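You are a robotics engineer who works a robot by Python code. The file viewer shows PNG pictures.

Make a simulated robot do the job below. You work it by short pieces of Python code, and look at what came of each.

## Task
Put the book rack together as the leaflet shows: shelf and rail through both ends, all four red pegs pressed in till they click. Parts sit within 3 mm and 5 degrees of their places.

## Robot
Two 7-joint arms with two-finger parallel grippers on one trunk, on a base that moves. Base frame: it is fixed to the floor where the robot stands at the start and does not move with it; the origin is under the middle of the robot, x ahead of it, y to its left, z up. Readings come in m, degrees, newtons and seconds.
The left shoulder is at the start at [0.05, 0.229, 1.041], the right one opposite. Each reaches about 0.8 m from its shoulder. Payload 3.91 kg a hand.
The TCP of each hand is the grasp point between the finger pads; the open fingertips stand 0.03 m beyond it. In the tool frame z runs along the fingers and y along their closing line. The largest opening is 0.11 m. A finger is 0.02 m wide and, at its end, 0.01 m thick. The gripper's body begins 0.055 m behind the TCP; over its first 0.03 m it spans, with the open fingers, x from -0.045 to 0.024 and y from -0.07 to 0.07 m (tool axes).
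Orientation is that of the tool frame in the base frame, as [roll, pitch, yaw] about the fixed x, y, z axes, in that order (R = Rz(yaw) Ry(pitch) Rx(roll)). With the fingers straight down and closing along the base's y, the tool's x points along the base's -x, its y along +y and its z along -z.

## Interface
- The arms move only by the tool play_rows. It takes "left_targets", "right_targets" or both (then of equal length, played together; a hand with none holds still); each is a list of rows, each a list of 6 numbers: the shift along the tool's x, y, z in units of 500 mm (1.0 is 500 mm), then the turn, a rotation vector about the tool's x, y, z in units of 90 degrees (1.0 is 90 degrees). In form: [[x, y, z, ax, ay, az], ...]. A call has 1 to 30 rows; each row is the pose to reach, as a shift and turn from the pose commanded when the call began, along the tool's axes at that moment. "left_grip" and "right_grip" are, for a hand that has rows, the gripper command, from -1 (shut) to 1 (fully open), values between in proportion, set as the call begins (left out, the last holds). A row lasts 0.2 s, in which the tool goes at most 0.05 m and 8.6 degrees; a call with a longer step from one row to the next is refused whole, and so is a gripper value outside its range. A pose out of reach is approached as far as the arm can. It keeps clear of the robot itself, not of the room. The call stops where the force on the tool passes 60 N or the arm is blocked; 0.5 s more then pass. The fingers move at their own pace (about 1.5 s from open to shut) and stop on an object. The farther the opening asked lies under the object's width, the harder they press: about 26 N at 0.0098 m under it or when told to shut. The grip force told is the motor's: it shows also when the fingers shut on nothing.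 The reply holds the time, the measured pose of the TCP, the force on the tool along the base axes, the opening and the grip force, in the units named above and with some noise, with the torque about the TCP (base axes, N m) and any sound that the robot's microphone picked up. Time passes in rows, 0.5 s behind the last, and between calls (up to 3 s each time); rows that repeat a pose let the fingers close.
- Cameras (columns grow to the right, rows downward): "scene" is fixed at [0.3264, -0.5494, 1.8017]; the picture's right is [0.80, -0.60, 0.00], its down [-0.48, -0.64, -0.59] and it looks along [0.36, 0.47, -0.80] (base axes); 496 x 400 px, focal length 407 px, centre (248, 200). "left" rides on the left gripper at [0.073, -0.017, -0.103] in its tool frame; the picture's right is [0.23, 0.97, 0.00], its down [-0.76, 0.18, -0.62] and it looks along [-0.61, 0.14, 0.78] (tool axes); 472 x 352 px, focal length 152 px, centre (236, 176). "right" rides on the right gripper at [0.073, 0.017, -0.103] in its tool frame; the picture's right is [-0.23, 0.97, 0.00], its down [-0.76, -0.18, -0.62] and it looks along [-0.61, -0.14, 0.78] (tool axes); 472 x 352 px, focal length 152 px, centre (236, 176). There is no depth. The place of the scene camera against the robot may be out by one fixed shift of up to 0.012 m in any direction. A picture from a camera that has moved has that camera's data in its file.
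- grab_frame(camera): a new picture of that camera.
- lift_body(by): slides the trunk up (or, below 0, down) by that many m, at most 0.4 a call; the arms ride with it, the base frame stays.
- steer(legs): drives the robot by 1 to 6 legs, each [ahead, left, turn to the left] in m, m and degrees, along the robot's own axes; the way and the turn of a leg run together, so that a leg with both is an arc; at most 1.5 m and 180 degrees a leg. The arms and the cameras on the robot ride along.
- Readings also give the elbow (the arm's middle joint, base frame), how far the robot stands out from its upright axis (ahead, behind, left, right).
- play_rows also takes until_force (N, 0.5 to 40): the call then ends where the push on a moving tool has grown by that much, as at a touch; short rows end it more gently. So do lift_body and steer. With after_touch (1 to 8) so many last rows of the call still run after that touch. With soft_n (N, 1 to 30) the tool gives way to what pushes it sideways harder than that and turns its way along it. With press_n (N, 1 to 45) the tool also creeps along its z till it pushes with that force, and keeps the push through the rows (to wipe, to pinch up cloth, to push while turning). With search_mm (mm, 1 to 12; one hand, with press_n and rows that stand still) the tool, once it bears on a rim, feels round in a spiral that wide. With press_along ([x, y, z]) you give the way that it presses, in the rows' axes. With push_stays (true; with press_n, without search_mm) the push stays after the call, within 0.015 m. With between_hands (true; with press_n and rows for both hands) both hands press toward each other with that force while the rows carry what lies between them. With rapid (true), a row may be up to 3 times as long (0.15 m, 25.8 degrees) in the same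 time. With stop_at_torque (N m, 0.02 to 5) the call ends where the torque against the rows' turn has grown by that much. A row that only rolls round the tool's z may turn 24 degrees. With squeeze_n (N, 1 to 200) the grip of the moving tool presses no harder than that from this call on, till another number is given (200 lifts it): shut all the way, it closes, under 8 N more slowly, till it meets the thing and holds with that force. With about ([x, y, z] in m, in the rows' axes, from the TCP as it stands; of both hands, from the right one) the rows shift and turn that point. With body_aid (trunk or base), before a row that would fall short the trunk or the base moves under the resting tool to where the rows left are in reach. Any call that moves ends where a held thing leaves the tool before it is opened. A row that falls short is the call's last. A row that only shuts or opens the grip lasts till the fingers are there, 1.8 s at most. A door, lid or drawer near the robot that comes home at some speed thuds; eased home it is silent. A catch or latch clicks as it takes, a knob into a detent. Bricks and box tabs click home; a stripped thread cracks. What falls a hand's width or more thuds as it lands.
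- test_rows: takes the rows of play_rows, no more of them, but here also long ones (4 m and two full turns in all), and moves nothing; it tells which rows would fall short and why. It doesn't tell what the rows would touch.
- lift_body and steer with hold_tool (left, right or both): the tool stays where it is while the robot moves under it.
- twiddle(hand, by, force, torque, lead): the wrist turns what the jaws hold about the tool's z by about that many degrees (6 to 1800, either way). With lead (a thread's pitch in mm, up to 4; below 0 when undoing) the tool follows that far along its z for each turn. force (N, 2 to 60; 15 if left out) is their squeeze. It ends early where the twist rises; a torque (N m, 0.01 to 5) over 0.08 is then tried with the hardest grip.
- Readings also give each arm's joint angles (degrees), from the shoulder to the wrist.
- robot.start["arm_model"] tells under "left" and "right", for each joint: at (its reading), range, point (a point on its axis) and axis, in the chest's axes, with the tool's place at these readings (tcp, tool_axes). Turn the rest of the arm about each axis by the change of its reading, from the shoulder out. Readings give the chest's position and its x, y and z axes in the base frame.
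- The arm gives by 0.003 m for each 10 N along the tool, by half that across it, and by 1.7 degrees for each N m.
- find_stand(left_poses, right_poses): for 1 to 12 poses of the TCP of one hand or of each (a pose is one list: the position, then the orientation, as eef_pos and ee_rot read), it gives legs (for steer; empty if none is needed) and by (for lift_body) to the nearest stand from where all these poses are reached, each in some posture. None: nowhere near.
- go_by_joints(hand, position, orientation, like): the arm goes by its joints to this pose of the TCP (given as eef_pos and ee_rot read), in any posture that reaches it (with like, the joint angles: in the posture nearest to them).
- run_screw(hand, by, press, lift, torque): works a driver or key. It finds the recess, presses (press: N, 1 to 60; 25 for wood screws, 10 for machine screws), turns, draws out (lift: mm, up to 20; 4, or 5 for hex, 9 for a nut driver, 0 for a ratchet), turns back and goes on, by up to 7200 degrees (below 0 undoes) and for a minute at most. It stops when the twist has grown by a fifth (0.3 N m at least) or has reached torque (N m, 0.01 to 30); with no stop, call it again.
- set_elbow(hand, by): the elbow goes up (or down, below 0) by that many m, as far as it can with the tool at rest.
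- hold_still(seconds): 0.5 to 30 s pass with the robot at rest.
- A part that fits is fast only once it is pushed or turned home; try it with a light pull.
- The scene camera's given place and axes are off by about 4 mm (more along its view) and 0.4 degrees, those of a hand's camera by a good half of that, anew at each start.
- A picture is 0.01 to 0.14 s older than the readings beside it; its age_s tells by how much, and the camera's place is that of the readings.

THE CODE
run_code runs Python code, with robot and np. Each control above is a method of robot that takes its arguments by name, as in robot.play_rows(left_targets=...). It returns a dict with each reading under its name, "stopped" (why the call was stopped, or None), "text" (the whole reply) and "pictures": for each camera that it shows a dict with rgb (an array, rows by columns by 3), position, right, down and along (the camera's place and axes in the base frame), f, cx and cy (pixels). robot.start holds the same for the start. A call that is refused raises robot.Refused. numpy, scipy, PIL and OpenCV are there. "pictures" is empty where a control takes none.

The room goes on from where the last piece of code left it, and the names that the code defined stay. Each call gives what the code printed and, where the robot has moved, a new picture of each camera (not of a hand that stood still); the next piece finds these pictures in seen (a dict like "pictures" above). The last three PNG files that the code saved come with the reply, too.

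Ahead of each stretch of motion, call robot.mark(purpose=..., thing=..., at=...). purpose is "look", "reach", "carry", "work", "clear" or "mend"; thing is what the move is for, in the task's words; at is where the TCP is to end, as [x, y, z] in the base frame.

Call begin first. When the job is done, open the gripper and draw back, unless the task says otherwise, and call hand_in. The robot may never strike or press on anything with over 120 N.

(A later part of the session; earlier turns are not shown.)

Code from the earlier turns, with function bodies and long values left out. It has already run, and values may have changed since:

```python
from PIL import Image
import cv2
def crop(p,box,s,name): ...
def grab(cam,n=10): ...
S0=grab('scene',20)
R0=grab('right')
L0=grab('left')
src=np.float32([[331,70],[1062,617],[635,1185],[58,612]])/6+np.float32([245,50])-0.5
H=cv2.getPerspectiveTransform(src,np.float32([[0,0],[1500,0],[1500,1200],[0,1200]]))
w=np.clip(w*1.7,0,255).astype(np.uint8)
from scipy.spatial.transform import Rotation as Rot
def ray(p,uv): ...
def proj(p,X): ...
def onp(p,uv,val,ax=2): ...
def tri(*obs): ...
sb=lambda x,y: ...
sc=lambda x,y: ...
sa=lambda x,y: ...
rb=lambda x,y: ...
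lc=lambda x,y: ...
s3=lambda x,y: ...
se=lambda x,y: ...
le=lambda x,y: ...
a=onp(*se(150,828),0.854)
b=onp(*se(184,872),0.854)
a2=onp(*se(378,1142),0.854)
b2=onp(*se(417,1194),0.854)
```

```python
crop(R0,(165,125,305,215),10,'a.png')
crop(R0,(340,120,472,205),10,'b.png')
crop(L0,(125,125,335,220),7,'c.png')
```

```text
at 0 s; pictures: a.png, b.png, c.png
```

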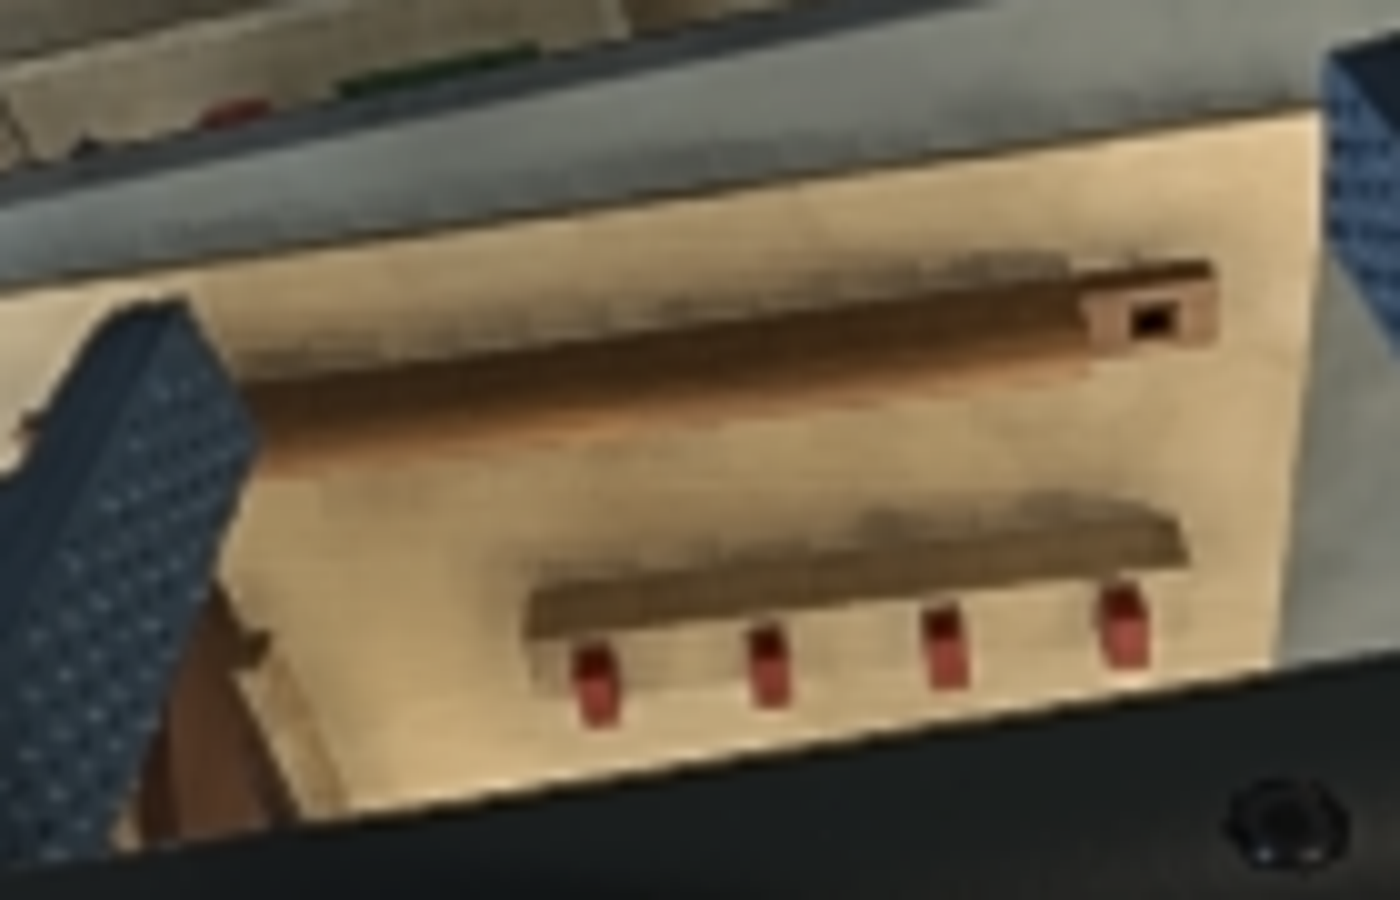

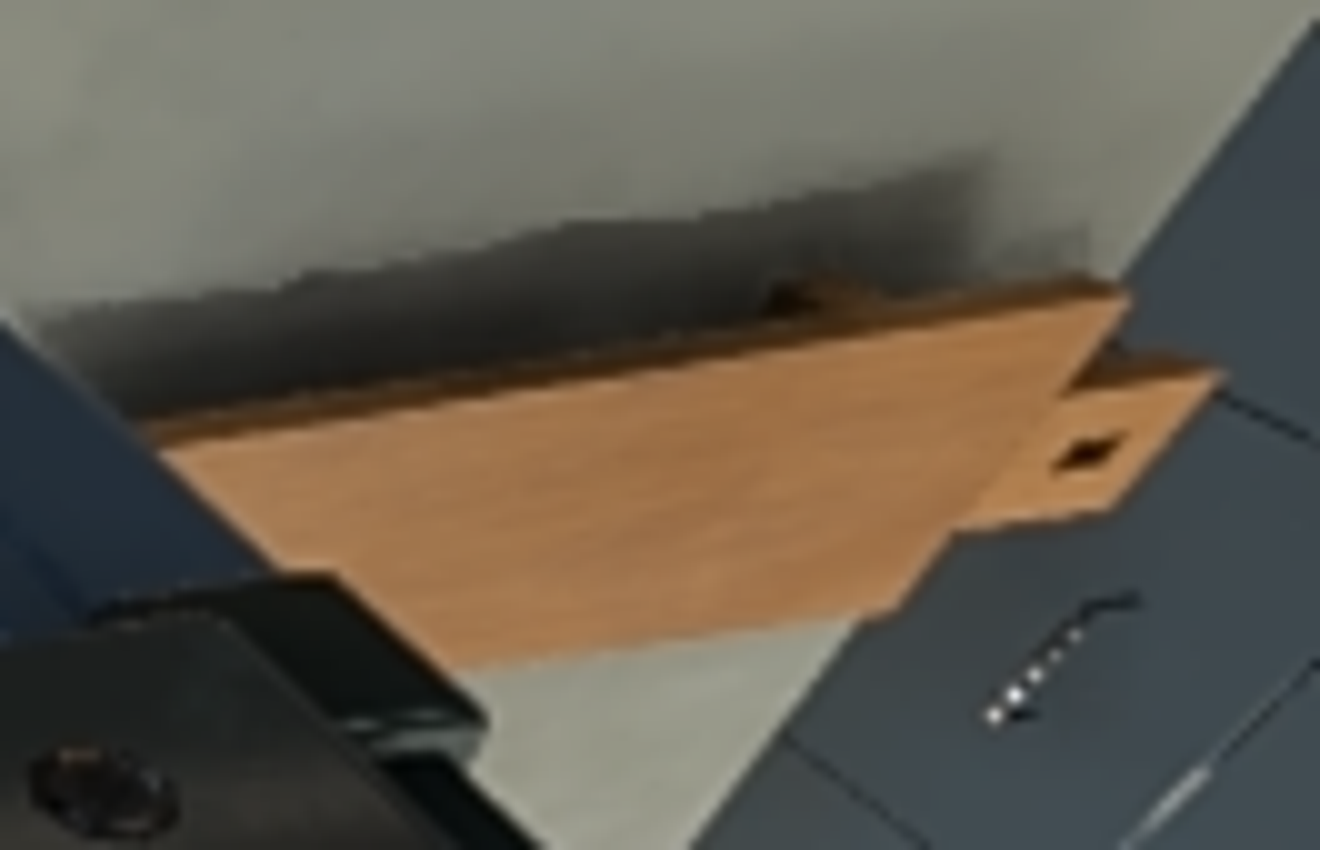

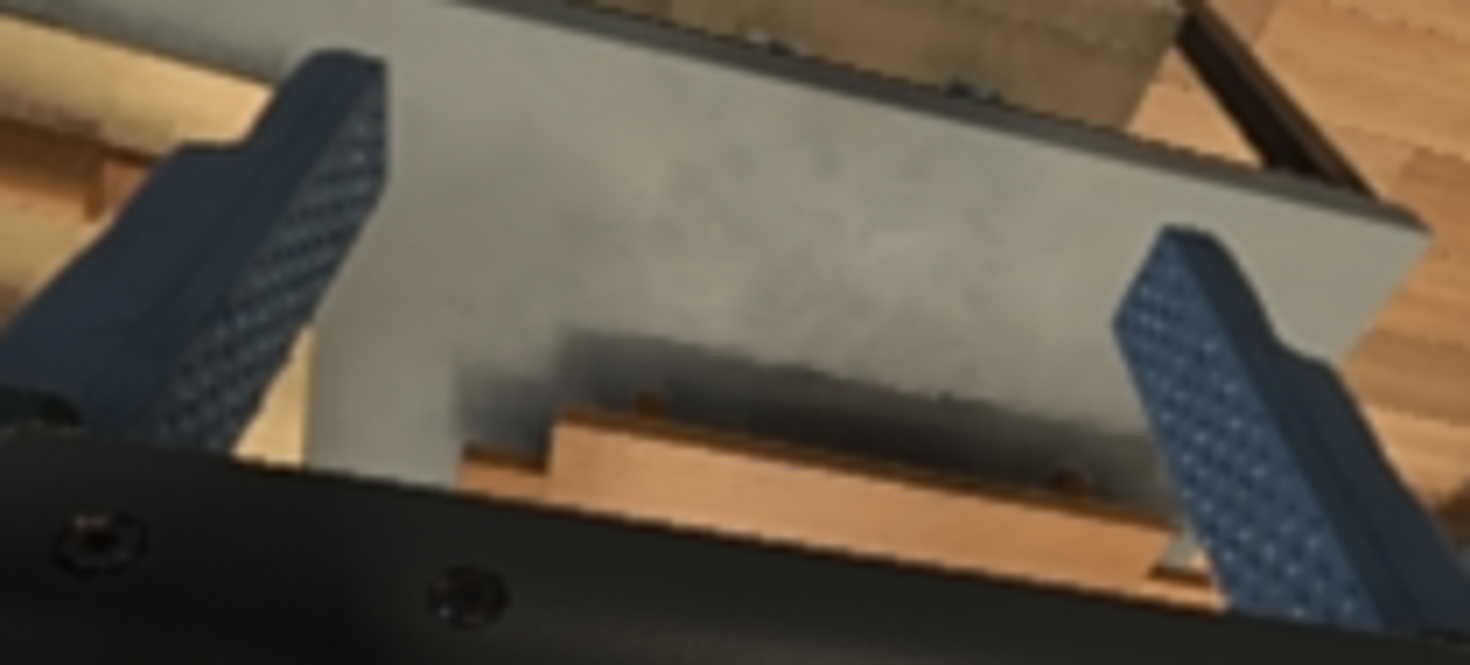

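```python
from scipy.optimize import least_squares
S0['cam']='S';R0['cam']='R';L0['cam']='L'
PR={}
def par(n,v,s): PR[n]=(v,s)
for c,(sp,sr) in dict(S=(0.007,0.4),L=(0.002,0.25),R=(0.002,0.25)).items():
    for i in range(3): par(f'{c}t{i}',0,sp); par(f'{c}r{i}',0,np.radians(sr))
    par(c+'k',0,0.02); par(c+'f',0,0.01)
for n,v,s in [('zt',.85,.02),('mt',.004,.002),('sx',.713,.1),('sy',.245,.1),('sa',0,.2),('sh',.06,.02),('sL',.15,.01),('sW',.06,.01),('tW',.025,.01),('tL',.042,.01),('hO',.022,.01),('sT',.012,.005),
 ('rx',.575,.1),('ry',-.238,.1),('ra',-.07,.2),('rh',.022,.01),('rW',.012,.005),('rT',.012,.005),
 ('px',.687,.1),('py',-.178,.1),('pa',-.07,.2),('pd',.06,.01),('ph',.055,.02),('pL',.014,.005),('pW',.006,.005),
 ('e1x',.72,.1),('e1y',-.42,.1),('e2x',.72,.1),('e2y',-.5,.1),('ea',-.07,.2),('eW',.08,.02),('eT',.007,.005),('eH',.19,.05),('eH0',.08,.05),('eX',.03,.05),
 ('m1z',.055,.02),('m1w',.026,.01),('m1h',.007,.005),('m2x',.05,.03),('m2z',.16,.05),('m2w',.013,.005),('m2h',.007,.005)]: par(n,v,s)
def Rz(a): return np.array([[np.cos(a),-np.sin(a),0],[np.sin(a),np.cos(a),0],[0,0,1]])
def camfix(p,P):
    c=p['cam'];M=np.stack([p['right'],p['down'],p['along']],1)
    u,_,vt=np.linalg.svd(M);M=u@vt
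    pos=p['position']+M@np.array([P[c+'t0'],P[c+'t1'],P[c+'t2']])
    M=M@Rot.from_rotvec([P[c+'r0'],P[c+'r1'],P[c+'r2']]).as_matrix()
    return pos,M,p['f']*(1+P[c+'f']),P[c+'k']
def pj(p,X,P=None):
    P=P or PP
    pos,M,f,k=camfix(p,P);Y=(np.array(X,float)-pos)@M
    n=Y[...,:2]/Y[...,2:3];r2=(n**2).sum(-1,keepdims=True)
    return n*(1+k*r2)*f+np.array([p['cx'],p['cy']])
def ray(p,uv):
    pos,M,f,k=camfix(p,PP);m=(np.array(uv,float)-[p['cx'],p['cy']])/f;n=m.copy()
    for i in range(20): n=m/(1+k*(n@n))
    d=M@np.r_[n,1];return pos,d/np.linalg.norm(d)
proj=lambda p,X:pj(p,X)
OBS=[]
def ob(expr,*os,s=0.5):
    code=compile(expr,'e','eval')
    for p,uv in os: OBS.append((expr,code,p,np.array(uv),s))
def env(P):
    E=dict(P)
    E['SH']=lambda x,y,z=0:np.array([P['sx'],P['sy'],P['zt']+P['sh']])+Rz(P['sa'])@np.array([x,y,z])
    E['RA']=lambda x,y,z=0:np.array([P['rx'],P['ry'],P['zt']+P['mt']+P['rh']])+Rz(P['ra'])@np.array([x,y,z])
    E['PG']=lambda i,x=0,y=0,z=0:np.array([P['px'],P['py'],P['zt']+P['mt']+P['ph']])+Rz(P['pa'])@np.array([x,y+(2.5-i)*P['pd'],z])
    E['EN']=lambda i,x,y,z:np.array([P[f'e{i}x'],P[f'e{i}y'],P['zt']+P['mt']])+Rz(P['ea'])@np.array([x,y,z])
    E['V']=lambda *a:np.array(a)
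    for fn in EXTRA: fn(E,P)
    return E
EXTRA=[];CONS=[]
def fit(show=True,thr=1.0):
    global PP,SD
    names=list(PR);v0=np.array([PR[n][0] for n in names]);s0=np.array([PR[n][1] for n in names])
    def res(x):
        P=dict(zip(names,v0+x*s0));E=env(P)
        return np.concatenate([x]+[(pj(p,eval(c,E),P)-uv)/s for e,c,p,uv,s in OBS]+[np.atleast_1d(eval(c,E))/s for c,s in CONS])
    x0=np.array([(PP[n]-PR[n][0])/PR[n][1] if 'PP' in globals() and n in PP else 0 for n in names])
    r=least_squares(res,x0,loss='soft_l1',f_scale=2)
    PP=dict(zip(names,v0+r.x*s0));C=np.linalg.inv(r.jac.T@r.jac);SD=dict(zip(names,np.sqrt(np.diag(C))*s0))
    if show: print('; '.join(f'{n}={PP[n]:.4f}±{SD[n]:.4f}' for n in names if show is True or n in show))
    E=env(PP);al=[]
    for e,c,p,uv,s in OBS:
        d=pj(p,eval(c,E))-uv;al.append(d)
        if np.linalg.norm(d)>thr: print('  res',p['cam'],p.get('id',''),e,d.round(1))
    print('rms',np.sqrt(np.mean(np.square(al))))
ev=lambda e:eval(e,env(PP))
ra_=lambda x,y:(R0,(165+x/10,125+y/10)); rb_=lambda x,y:(R0,(340+x/10,120+y/10)); lc_=lambda x,y:(L0,(125+x/7,125+y/7))
ob('SH(-sW,sL)',sc(131,277),rb_(1135,293),lc_(1182,528))
ob('SH(sW,sL)',sc(391,162),rb_(893,612))
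ob('SH(sW,-sL)',sc(817,606));ob('SH(-sW,-sL)',sc(533,764),lc_(553,421))
ob('SH(-tW,sL+tL)',sc(160,190),rb_(1227,372));ob('SH(tW,sL+tL)',sc(268,139),rb_(1108,510))
ob('SH(-tW,sL)',sc(202,237),rb_(1065,393),lc_(1143,577));ob('SH(tW,sL)',rb_(955,532))
ob('SH(0,sL+hO)',sc(236,187),rb_(1089,452));ob('SH(0,-sL-hO)',sc(711,720))
ob('SH(-tW,-sL-tL)',sc(685,792),lc_(459,460));ob('SH(tW,-sL-tL)',sc(800,728));ob('SH(-tW,-sL)',sc(619,712),lc_(547,473));ob('SH(tW,-sL)',sc(735,652))
ob('SH(-sW,-sL,-sT)',sc(536,783));ob('SH(sW,-sL,-sT)',sc(815,630));ob('SH(-tW,-sL-tL,-sT)',sc(687,812));ob('SH(tW,-sL-tL,-sT)',sc(799,750))
ob('RA(0,sL+hO)',sb(180,311),ra_(1154,320));ob('RA(0,-sL-hO)',sb(581,896))
ob('RA(-rW,sL+tL)',sb(146,293),ra_(1215,279));ob('RA(rW,sL+tL)',sb(184,273),ra_(1217,340))
ob('RA(-rW,-sL-tL)',sb(587,951));ob('RA(rW,-sL-tL)',sb(630,922))
ob('PG(1)',sb(368,201),ra_(1127,644));ob('PG(2)',sb(433,284),ra_(947,665));ob('PG(3)',sb(503,374),ra_(771,684),le(1157,633));ob('PG(4)',sb(577,468),ra_(599,704),le(862,572))
for n,v in dict(c1x=.5,c1y=.47,c2x=.54,c2y=0).items(): par(n,v,1)
ob('V(c1x,c1y,zt)',s3(38,270),lc_(1435,236));ob('V(c2x,c2y,zt+mt)',sb(46,300));ob('V(c2x,c2y,zt+mt)',ra_(1335,108),s=1)
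ob('EN(1,-eW,eT,0)',se(150,828),le(295,187),s=1);ob('EN(1,-eW,-eT,0)',se(184,872),s=1);ob('EN(1,eW,eT,0)',le(597,692),s=1)
ob('EN(1,-eW,eT,eH0)',se(183,727),s=1);ob('EN(1,-eW,-eT,eH0)',se(225,777),s=1)
ob('EN(1,eX,eT,eH)',se(700,247));ob('EN(1,eX,-eT,eH)',se(742,303));ob('EN(1,eW,eT,eH)',se(870,135));ob('EN(1,eW,-eT,eH)',se(920,190))
ob('EN(2,-eW,eT,0)',se(378,1142),s=1);ob('EN(2,-eW,-eT,0)',se(417,1194),s=1);ob('EN(2,-eW,eT,eH0)',se(437,1058),s=1);ob('EN(2,-eW,-eT,eH0)',se(478,1108),s=1)
ob('EN(2,eX,eT,eH)',se(985,575));ob('EN(2,eX,-eT,eH)',se(1032,632));ob('EN(2,eW,eT,eH)',se(1162,449));ob('EN(2,eW,-eT,eH)',se(1215,507))
fit()
```

```text
St0=0.0006±0.0055; Sr0=0.0050±0.0041; St1=-0.0011±0.0046; Sr1=-0.0077±0.0046; St2=0.0021±0.0063; Sr2=0.0007±0.0041; Sk=0.0007±0.0184; Sf=-0.0010±0.0072; Lt0=0.0009±0.0020; Lr0=0.0005±0.0038; Lt1=-0.0008±0.0018; Lr1=0.0022±0.0040; Lt2=0.0000±0.0019; Lr2=0.0040±0.0031; Lk=0.0053±0.0077; Lf=-0.0003±0.0079; Rt0=-0.0007±0.0019; Rr0=-0.0022±0.0038; Rt1=0.0009±0.0018; Rr1=-0.0013±0.0038; Rt2=0.0002±0.0019; Rr2=0.0004±0.0030; Rk=0.0005±0.0040; Rf=0.0007±0.0076; zt=0.8753±0.0074; mt=0.0044±0.0020; sx=0.7081±0.0057; sy=0.2510±0.0039; sa=-0.0181±0.0042; sh=0.0446±0.0040; sL=0.1508±0.0019; sW=0.0598±0.0009; tW=0.0250±0.0005; tL=0.0411±0.0008; hO=0.0218±0.0008; sT=0.0120±0.0014; rx=0.5684±0.0047; ry=-0.2353±0.0031; ra=-0.0774±0.0048; rh=0.0174±0.0037; rW=0.0112±0.0006; rT=0.0120±0.0050; px=0.6798±0.0054; py=-0.1735±0.0027; pa=-0.0731±0.0088; pd=0.0601±0.0008; ph=0.0491±0.0029; pL=0.0140±0.0050; pW=0.0060±0.0050; e1x=0.7040±0.0062; e1y=-0.4068±0.0045; e2x=0.6974±0.0062; e2y=-0.4867±0.0053; ea=-0.0799±0.0079; eW=0.0802±0.0017; eT=0.0067±0.0003; eH=0.1666±0.0058; eH0=0.0638±0.0043; eX=0.0327±0.0014; m1z=0.0550±0.0200; m1w=0.0260±0.0100; m1h=0.0070±0.0050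; m2x=0.0500±0.0300; m2z=0.1600±0.0500; m2w=0.0130±0.0050; m2h=0.0070±0.0050; c1x=0.4925±0.0045; c1y=0.4588±0.0075; c2x=0.5329±0.0045; c2y=-0.0050±0.0032
  res L  EN(1,-eW,eT,0) [ 0.1 -1.1]
rms 0.2776291647394256
at 0 s; pictures: none, as the robot has not moved
```

```python
def onplane(p,uv,o0,n):
    o,d=ray(p,uv);return o+d*((o0-o)@n)/(d@n)
o0=ev('EN(1,0,eT,0)');Re=Rz(PP['ea'])
for q in [(193,462),(262,428),(375,585),(310,622),(48,900),(108,975),(20,1025),(268,345),(470,660)]:
    print(q,(onplane(*le(*q),o0,Re[:,1])-o0)@Re)
for p,uv in [(R0,(228,27)),(L0,(249,26))]:
    print([onp(p,uv,z) for z in (0,0.1,0.2)])
print(tri((R0,(228,27)),(L0,(178,5))))
print('under table', tri(rb(620,15),lc(795,15)), tri(rb(460,115),lc(525,10)))
AM=robot.start['arm_model']
def fk(hand,q,chest=np.zeros(3),allp=False):
    m=AM[hand];R=np.eye(3);t=np.zeros(3);pts=[]
    for i in range(7):
        a=np.array(m['axis'][i]);a=a/np.linalg.norm(a);p=np.array(m['point'][i])
        pts.append(R@p+t+chest)
        Ri=Rot.from_rotvec(a*np.radians(q[i]-m['at'][i])).as_matrix()
        t=R@(p-Ri@p)+t;R=R@Ri
    X=R@np.array(m['tcp'])+t+chest;T=R@np.array(m['tool_axes']).T
    return (X,T,pts) if allp else (X,T)
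def ik(hand,X,T,chest,q0=None):
    m=AM[hand];rg=np.array(m['range']);q0=np.array(m['at'] if q0 is None else q0,float)
    q0=np.clip(q0,rg[:,0]+1,rg[:,1]-1)
    def r(q):
        x,t=fk(hand,q,chest);return np.r_[(x-X)*1000,Rot.from_matrix(t@T.T).as_rotvec()*200,(q-q0)*0.002]
    s=least_squares(r,q0,bounds=(rg[:,0],rg[:,1]));return s.x,np.linalg.norm(s.fun[:6])
for q4 in (2,10,20,30,45,60):
    q=list(AM['left']['at']);q[3]=q4;X,T,pts=fk('left',q,allp=True);print(q4,np.linalg.norm(pts[5]-pts[1]))
crop(R0,(100,0,472,160),4,'a.png');crop(L0,(0,0,372,170),4,'b.png');crop(S0,(0,40,190,300),6,'c.png')
```

```text
(193, 462) [-0.0297 -0.      0.0453]
(262, 428) [-0.0298  0.      0.0314]
(375, 585) [ 0.0191 -0.      0.03  ]
(310, 622) [0.019  0.     0.0447]
(48, 900) [0.0459 0.     0.1103]
(108, 975) [ 0.0708 -0.      0.1114]
(20, 1025) [ 0.069 -0.     0.127]
(268, 345) [-0.0468  0.      0.0219]
(470, 660) [0.0515 0.     0.022 ]
[array([ 0.1728, -0.1574,  0.    ]), array([ 0.1836, -0.156 ,  0.1   ]), array([ 0.1944, -0.1545,  0.2   ])]
[array([0.1696, 0.1737, 0.    ]), array([0.1813, 0.1698, 0.1   ]), array([0.193 , 0.1659, 0.2   ])]
(array([ 0.2085, -0.1531,  0.2972]), [array([0.2, 1. ]), array([-0. , -1.3])])
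under table (array([ 0.5106, -0.0256,  0.3874]), [array([0.1, 0.7]), array([ 0.1, -0.7])]) (array([ 0.5167, -0.2369,  0.6166]), [array([0. , 0.1]), array([-0. , -0.1])])
2 0.6106427011005118
10 0.6111994755325936
20 0.6077102352892497
30 0.5995972213772918
45 0.5789028280594535
60 0.5483065593511481
at 0 s; pictures: a.png, b.png, c.png
```

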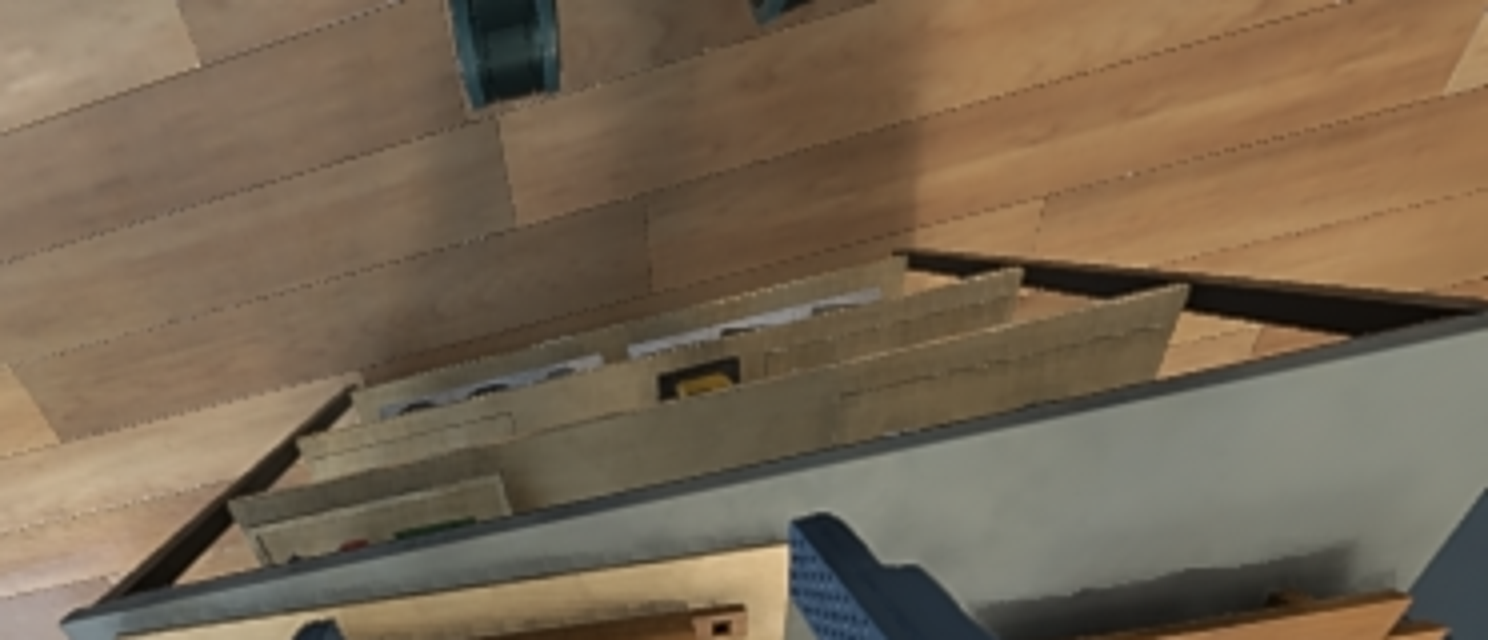

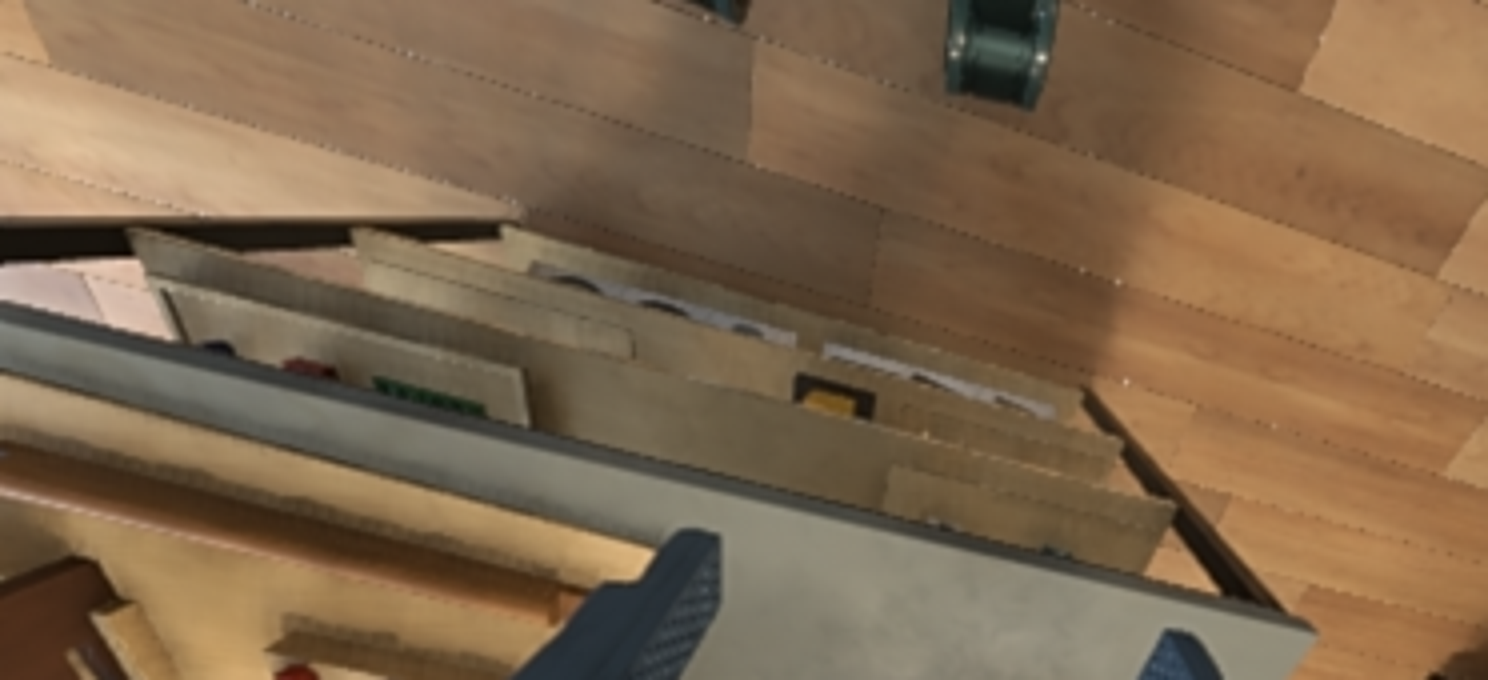

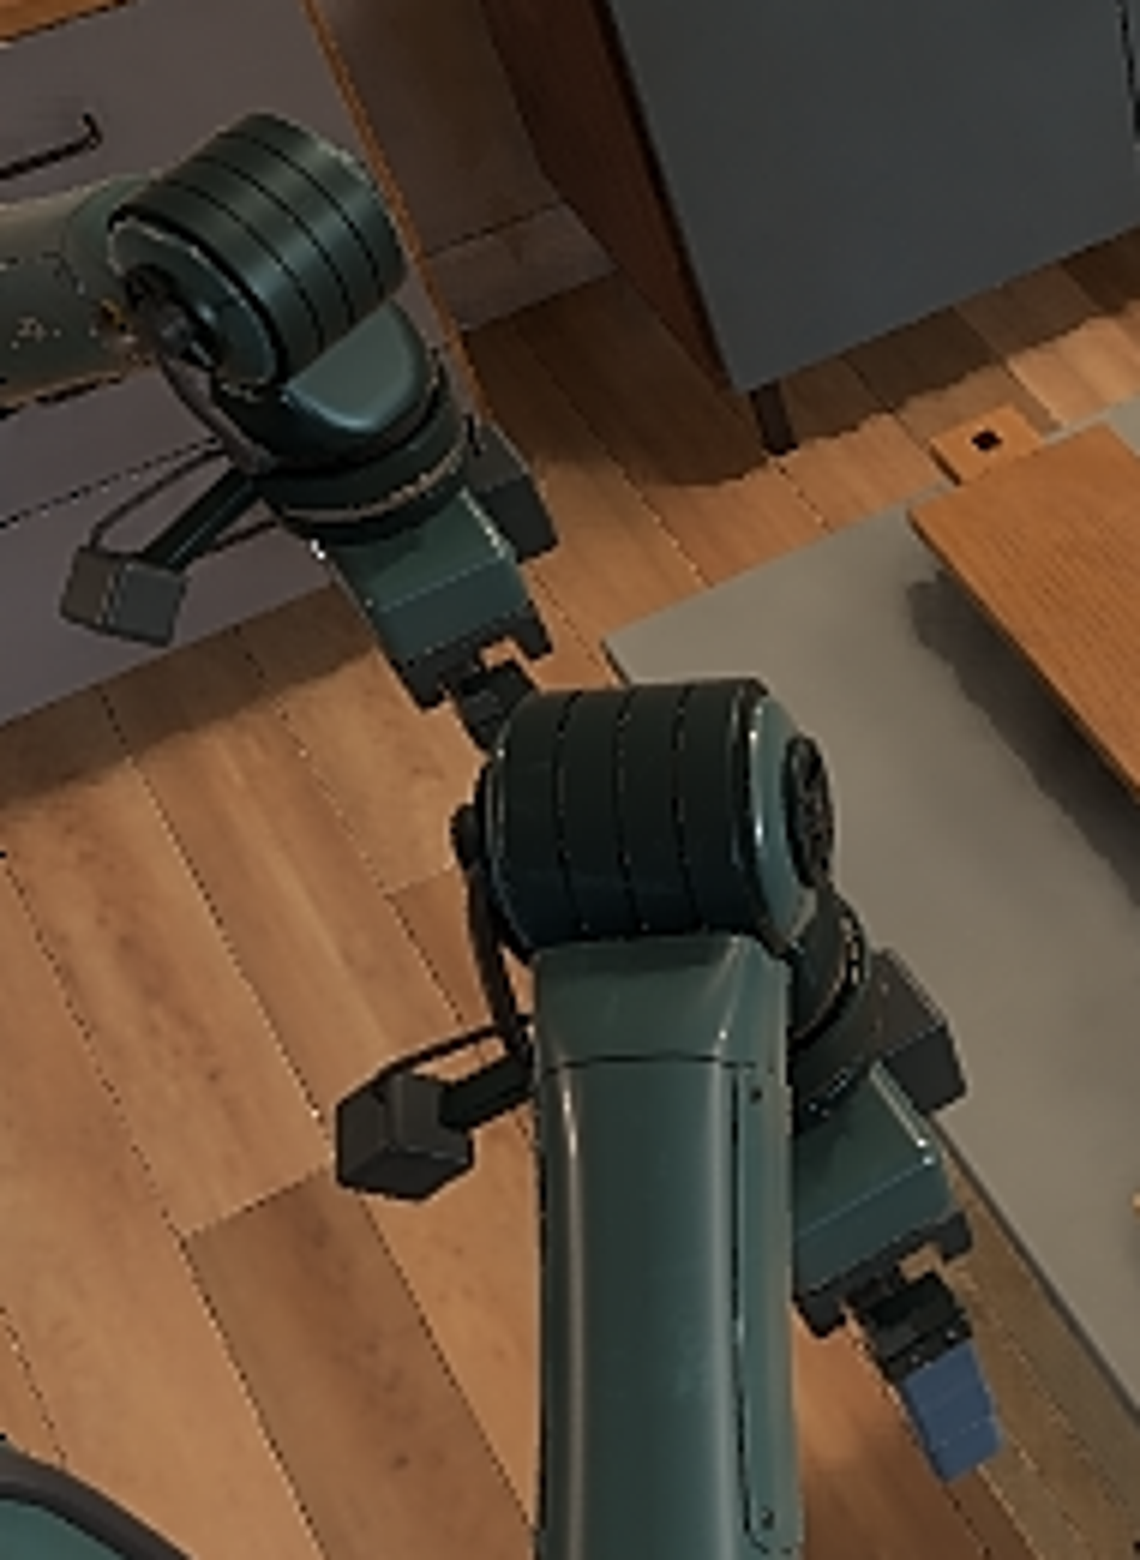

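```python
fr=[robot.grab_frame(camera='left') for i in range(5)]
print(fr[0]['text'],fr[0]['taken'])
for f in fr: print(f['pictures']['left']['position'],f['pictures']['left']['along'],f['pictures']['left']['age_s'])
print(L0['position'],L0['along'],R0['position'],R0['along'])
print('floor right',onp(R0,(70,88),0),onp(R0,(45,135),0),onp(R0,(70,205),0),'left',onp(L0,(388,143),0),onp(S0,(128,115),0))
print('box',[onp(S0,(965/6,40+1090/6),y,1) for y in (-0.17,-0.18,-0.19)], 'tip',onp(S0,(945/6,40+1482/6),-0.1555-0.063,1),onp(S0,(1000/6,40+1448/6),-0.1555-0.063,1))
def Ry(a): return Rot.from_euler('y',a).as_matrix()
def Rx(a): return Rot.from_euler('x',a).as_matrix()
D=np.diag([-1.,1,-1]);rad=np.radians
def ORI(yaw,tilt): return Rz(rad(yaw))@Ry(-rad(tilt))@D   # fingers lean toward the heading 'yaw'
def chk(h,X,T,base,zc=1.24,q0=None,n=''):
    q,e=ik(h,np.array(X),T,np.array([base[0],base[1],zc]),q0);_,_,pts=fk(h,q,np.array([base[0],base[1],zc]),True);print(n,h,q.round(0),round(e,1),'elbow',pts[3].round(2));return q
for zc in (1.15,1.24):
  print(zc)
  chk('left',[.716,-.408,.99],ORI(-4.5,35),(.19,-.42),zc,n='end1')
  B=(.19,.12)
  chk('left',[.72,.455,.99],ORI(-1,35),B,zc,n='end1 place')
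  chk('left',[.687,-.07,.94],ORI(-94,35),B,zc,n='peg1')
  chk('left',[.682,-.13,.94],ORI(-94,35),B,zc,n='peg2')
  chk('left',[.71,.44,.95],ORI(-91,35),B,zc,n='peg1 pl')
  chk('left',[.77,.44,1.08],ORI(-91,35),B,zc,n='peg2 pl')
  chk('right',[.71,.28,.95],ORI(89,35),B,zc,n='steady')
  chk('right',[.69,.3,.95],ORI(60,35),B,zc,n='steady')
  chk('right',[.568,-.25,.91],ORI(85.5,35),B,zc,n='rail')
  chk('right',[.77,.23,1.02],ORI(89,35),B,zc,n='rail pl')
```

```text
taken 
[0.3185 0.1232 1.2698] [ 0.6077  0.1414 -0.7815] 0.043
[0.3185 0.1232 1.2698] [ 0.6077  0.1414 -0.7815] 0.043
[0.3185 0.1232 1.2698] [ 0.6077  0.1414 -0.7815] 0.043
[0.3185 0.1232 1.2698] [ 0.6077  0.1414 -0.7815] 0.043
[0.3185 0.1232 1.2698] [ 0.6077  0.1414 -0.7815] 0.043
[0.3185 0.1232 1.2698] [ 0.6077  0.1414 -0.7815] [ 0.3121 -0.1378  1.2959] [ 0.6066 -0.1418 -0.7823]
floor right [ 0.2189 -1.3928  0.    ] [ 0.4701 -1.943   0.    ] [ 1.3004 -2.5761  0.    ] left [0.6185 1.621  0.    ] [0.9129 1.5709 0.    ]
box [array([ 0.431 , -0.17  ,  1.2558]), array([ 0.4282, -0.18  ,  1.2702]), array([ 0.4255, -0.19  ,  1.2846])] tip [ 0.3782 -0.2185  1.1626] [ 0.3959 -0.2185  1.1621]
1.15
end1 left [ 101.   18. -103.  100. -117.   72.  -95.] 0.0 elbow [ 0.54 -0.11  1.2 ]
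end1 place left [ 103.   69. -106.  109. -112.   58. -133.] 0.0 elbow [0.37 0.63 1.17]
peg1 left [ 102.   -4. -118.   82.  -90.   26. -172.] 66.6 elbow [0.54 0.31 1.2 ]
peg2 left [  98.  -12. -114.   72.  -90.   29. -172.] 69.3 elbow [0.54 0.27 1.18]
peg1 pl left [ 117.   61. -147.  110. -131.   10. -172.] 153.4 elbow [0.39 0.61 1.21]
peg2 pl left [ 134.   54. -147.  109. -113.   18. -172.] 188.0 elbow [0.39 0.59 1.27]
steady right [ 101.    1. -115.   83.  -90.   29. -172.] 62.8 elbow [ 0.55 -0.1   1.2 ]
steady right [  96.   -3. -106.   75.  -94.   43. -156.] 0.0 elbow [ 0.55 -0.07  1.18]
rail right [ 114.   80. -147.  129. -137.   31. -172.] 156.2 elbow [ 0.3  -0.41  1.16]
rail pl right [ 106.    9. -111.   84.  -90.   33. -172.] 92.5 elbow [ 0.54 -0.14  1.23]
1.24
end1 left [  90.   17. -108.   97. -129.   68.  -91.] 0.0 elbow [ 0.54 -0.12  1.24]
end1 place left [  91.   67. -109.  106. -124.   48. -126.] 0.0 elbow [0.38 0.63 1.24]
peg1 left [  97.  -10. -131.   75.  -90.   13. -172.] 62.0 elbow [0.54 0.28 1.26]
peg2 left [  92.  -17. -127.   66.  -90.   18. -172.] 67.1 elbow [0.53 0.24 1.24]
peg1 pl left [  72.   25. -147.    2. -164. -101. -121.] 69.7 elbow [0.51 0.47 1.13]
peg2 pl left [ 120.   55. -147.  102. -126.    5. -172.] 167.0 elbow [0.41 0.6  1.32]
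steady right [  97.   -5. -129.   76.  -90.   15. -172.] 58.2 elbow [ 0.55 -0.06  1.26]
steady right [  87.   -6. -112.   70. -101.   35. -155.] 0.0 elbow [ 0.55 -0.06  1.21]
rail right [  88.   68. -147.   82. -164.  -46. -153.] 100.5 elbow [ 0.37 -0.39  1.22]
rail pl right [ 104.    3. -127.   80.  -90.   17. -172.] 84.2 elbow [ 0.54 -0.11  1.3 ]
at 0 s; pictures: none, as the robot has not moved
```

```python
zc=1.16
chk('left',[.716,-.408,.99],ORI(-4.5,35),(.21,-.33),zc,n='end1')
chk('left',[.716,-.408,1.12],ORI(-4.5,35),(.21,-.33),zc,n='end1 up')
B=(.21,.10)
chk('left',[.72,.46,.99],ORI(-1,35),B,zc,n='end1 place')
chk('left',[.687,-.07,.94],ORI(86,-30),B,zc,n='peg1')
chk('left',[.682,-.13,.94],ORI(86,-30),B,zc,n='peg2')
chk('left',[.71,.44,.95],ORI(89,-30),B,zc,n='peg1 pl')
chk('left',[.77,.44,1.08],ORI(89,-30),B,zc,n='peg2 pl')
chk('left',[.77,.26,1.02],ORI(89,-45),B,zc,n='hold rail')
chk('right',[.71,.25,.95],ORI(-91,-45),B,zc,n='steady')
chk('right',[.568,-.25,.91],ORI(-94.5,-40),B,zc,n='rail')
chk('right',[.77,.23,1.02],ORI(-91,-40),B,zc,n='rail pl')
chk('right',[.71,-.488,.99],ORI(-4.5,35),B,zc,n='end2')
chk('right',[.72,.09,.99],ORI(-1,35),B,zc,n='end2 pl')
chk('right',[.71,-.488,.99],ORI(-184.5,-35),B,zc,q0=[100,40,-100,80,-100,70,0],n='end2')
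chk('right',[.72,.09,.99],ORI(-181,-35),B,zc,q0=[100,40,-100,80,-100,70,0],n='end2 pl')
chk('right',[.675,-.28,.94],ORI(-94,-30),B,zc,n='peg4')
chk('right',[.77,.06,1.08],ORI(-91,-30),B,zc,n='peg4 pl')

from scipy.ndimage import gaussian_filter1d
from scipy.spatial.transform import Slerp
CMD={};LAST=robot.start
def meas(r,h): return np.array(r[h+'_eef_pos']),Rot.from_euler('xyz',r[h+'_ee_rot'],degrees=True).as_matrix()
def sync(r,hs=('left','right')):
    for h in hs: CMD[h]=meas(r,h)
sync(LAST)
def report(r,hs=('left','right')):
    global LAST;LAST=r
    print('t',r['time'],'stopped:',r['stopped'])
    for h in hs:
        X,T=meas(r,h);print(' ',h,X,'err mm',((X-CMD[h][0])*1000).round(1),'deg',np.degrees(Rot.from_matrix(T@CMD[h][1].T).as_rotvec()).round(1),'F',r[h+'_wrist_force'],'M',r[h+'_moment'],'w',r[h+'_width'],r[h+'_finger_force'],'\n    q',r[h+'_joint angles'],'elb',r[h+'_elbow'])
    for l in r['text'].split('\n'):
        if not l.startswith(('left_','right_','time','trunk','robot x','stands','chest')): print('  >>',l)
def dense(h,wps,v,w,blend):
    Xs=[CMD[h][0]];Ts=[CMD[h][1]]
    for X,T in wps: Xs.append(np.array(X,float));Ts.append(Ts[-1] if T is None else T)
    d=[max(np.linalg.norm(Xs[i+1]-Xs[i])/v,np.degrees(Rot.from_matrix(Ts[i].T@Ts[i+1]).magnitude())/w,1e-3) for i in range(len(wps))]
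    s=np.r_[0,np.cumsum(d)];u=np.linspace(0,s[-1],601)
    P=np.stack([np.interp(u,s,np.array(Xs)[:,k]) for k in range(3)],1)
    if len(wps)>1 and blend:
        sg=min(blend/s[-1]*600,100);Pp=np.r_[2*P[0]-P[:0:-1],P,2*P[-1]-P[-2::-1]]
        P=gaussian_filter1d(Pp,sg,axis=0)[600:1201]
    return s[-1],P,Slerp(s/s[-1],Rot.from_matrix(np.array(Ts)))
def plan(v=0.04,w=7,blend=0.7,hold=0,n=None,ease=True,**W):
    dd={h:dense(h,W[h],v,w,blend) for h in W}
    m=max(d[0] for d in dd.values());N=n or max(1,int(np.ceil(m+(1.2 if ease and m>2 else 0))))
    st=np.ones(N)
    if ease and N>3: st[0]=.55;st[-1]=.4;st[-2]=.85
    u=np.clip(np.cumsum(st)/st.sum(),0,1);out={}
    for h,(m,P,sl) in dd.items():
        ps=[(np.array([np.interp(a*600,np.arange(601),P[:,k]) for k in range(3)]),sl(a).as_matrix()) for a in u]
        out[h]=ps+[ps[-1]]*hold
    return out
def rows(h,ps):
    X0,T0=CMD[h]
    return [[float(a) for a in np.r_[T0.T@(X-X0)/.5,Rot.from_matrix(T0.T@T).as_rotvec()/(np.pi/2)]] for X,T in ps]
def test(pl):
    r=robot.test_rows(**{h+'_targets':rows(h,pl[h]) for h in pl});print('rows',[len(p) for p in pl.values()],r['text']);return r
def play(pl,**kw):
    r=robot.play_rows(**{h+'_targets':rows(h,pl[h]) for h in pl},**kw)
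    for h in pl: CMD[h]=pl[h][-1]
    report(r,list(pl))
    if r['stopped'] or 'press_n' in kw or 'soft_n' in kw:
        for h in pl: CMD[h]=(meas(r,h)[0],CMD[h][1])
    return r
PIC={};
def shot(cam,name,n=6):
    p=grab(cam,n);p['cam']=cam[0].upper();p['id']=name;PIC[name]=p
    p['tools']={h:meas(LAST,h) for h in ('left','right')}
    return p
print(robot.find_stand(left_poses=[[.716,-.408,.99]+list(Rot.from_matrix(ORI(-4.5,35)).as_euler('xyz',degrees=True))])['text'])
```

```text
end1 left [ 102.    2. -105.   90. -115.   73.  -89.] 0.0 elbow [ 0.57 -0.11  1.22]
end1 up left [116.   3. -99.  86. -98.  78. -99.] 0.0 elbow [ 0.54 -0.11  1.29]
end1 place left [ 103.   75. -107.  112. -112.   57. -136.] 0.0 elbow [0.36 0.62 1.18]
peg1 left [  94.   -4. -107.   66.  -63.   50.  -33.] 0.0 elbow [0.57 0.29 1.17]
peg2 left [  92.  -16. -106.   52.  -62.   52.  -35.] 0.0 elbow [0.55 0.23 1.16]
peg1 pl left [  96.   62. -107.   78.  -55.   73.  -83.] 0.0 elbow [0.42 0.59 1.17]
peg2 pl left [104.  49. -99.  56. -53.  93. -82.] 0.0 elbow [0.47 0.55 1.21]
hold rail left [ 95.  42. -99.  72. -42.  67. -72.] 0.0 elbow [0.5  0.52 1.18]
steady right [ 100.    2. -121.   72.  -30.   29.  -54.] 0.0 elbow [ 0.57 -0.12  1.2 ]
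rail right [ 106.   89. -126.  106.  -53.   62.  -86.] 0.0 elbow [ 0.28 -0.44  1.15]
rail pl right [ 100.    0. -109.   55.  -40.   51.  -51.] 0.0 elbow [ 0.57 -0.11  1.21]
end2 right [ 139.   83. -147.   85.  -90.   47. -172.] 12.7 elbow [ 0.3  -0.44  1.18]
end2 pl right [ 104.   15. -109.  102. -116.   73.  -85.] 0.0 elbow [ 0.56 -0.19  1.23]
end2 right [  97.   85. -101.   81.  -89.   52.    0.] 0.0 elbow [ 0.3  -0.44  1.16]
end2 pl right [  89.   18.  -92.  102. -126.   86.   87.] 0.0 elbow [ 0.56 -0.2   1.16]
peg4 right [ 105.   70. -121.   84.  -52.   69.  -84.] 0.0 elbow [ 0.38 -0.41  1.18]
peg4 pl right [ 112.   22. -112.   70.  -43.   65.  -52.] 0.0 elbow [ 0.54 -0.23  1.26]
legs: [[0.15, -0.375, 0.0]]
by: 0.0
at 0 s; pictures: scene
```

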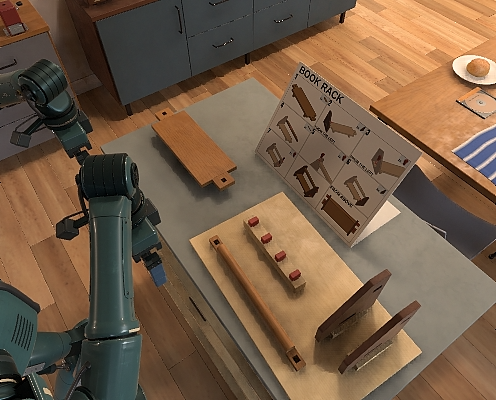

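```python
robot.mark(purpose='reach',thing='first end',at=[0.716,-0.408,0.99])
r=robot.lift_body(by=0.09);sync(r);report(r)
shot('left','L1');shot('right','R1');shot('scene','S1')
r=robot.steer(legs=[[0.205,-0.36,0]]);sync(r);report(r);print(r['robot x, y, heading'],r['chest position'],r['stands out'])
shot('left','L2');shot('right','R2');shot('scene','S2')
crop(PIC['L2'],(0,0,472,230),3,'a.png');crop(PIC['R2'],(0,0,472,230),3,'b.png')
```

```text
t 1.7 stopped: None
  left [0.3916 0.1416 1.2575] err mm [0. 0. 0.] deg [0. 0. 0.] F [1.0, 0.1, -1.3] M [-0.04, 0.03, 0.03] w 0.1101 0.0 
    q [130.0, 31.4, -85.9, 86.0, -55.0, 115.2, -116.0] elb [0.2609, 0.3735, 1.3072]
  right [ 0.3877 -0.1556  1.2819] err mm [0. 0. 0.] deg [0. 0. 0.] F [-0.2, 0.7, -0.1] M [0.0, 0.01, 0.0] w 0.1099 0.1 
    q [138.1, 31.6, -94.1, 82.4, -49.9, 115.1, -121.5] elb [0.2355, -0.3766, 1.3351]
t 9.2 stopped: stopped in leg 1: the robot was blocked (the scanner: something stands in the base's way); the commanded pose is now the measured one
  left [ 0.5763 -0.1764  1.2558] err mm [0. 0. 0.] deg [0. 0. 0.] F [0.0, 0.2, 0.6] M [0.01, -0.07, 0.02] w 0.1101 0.0 
    q [130.0, 31.4, -85.9, 85.9, -54.9, 115.3, -116.1] elb [0.4433, 0.0568, 1.3085]
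  right [ 0.5714 -0.473   1.2824] err mm [0. 0. 0.] deg [0. 0. 0.] F [0.1, 0.0, -0.2] M [-0.01, 0.01, -0.01] w 0.1099 0.0 
    q [138.2, 31.5, -94.0, 82.1, -49.9, 115.2, -121.6] elb [0.4206, -0.6933, 1.3333]
  >> stops so far: 1
  >> stopped in leg 1: the robot was blocked (the scanner: something stands in the base's way); the commanded pose is now the measured one
[0.1856, -0.3183, 0.1] [0.1847, -0.3184, 1.1312] [0.437, 0.295, 0.437, 0.439]
at 9 s; pictures: scene, right, left, a.png, b.png
```

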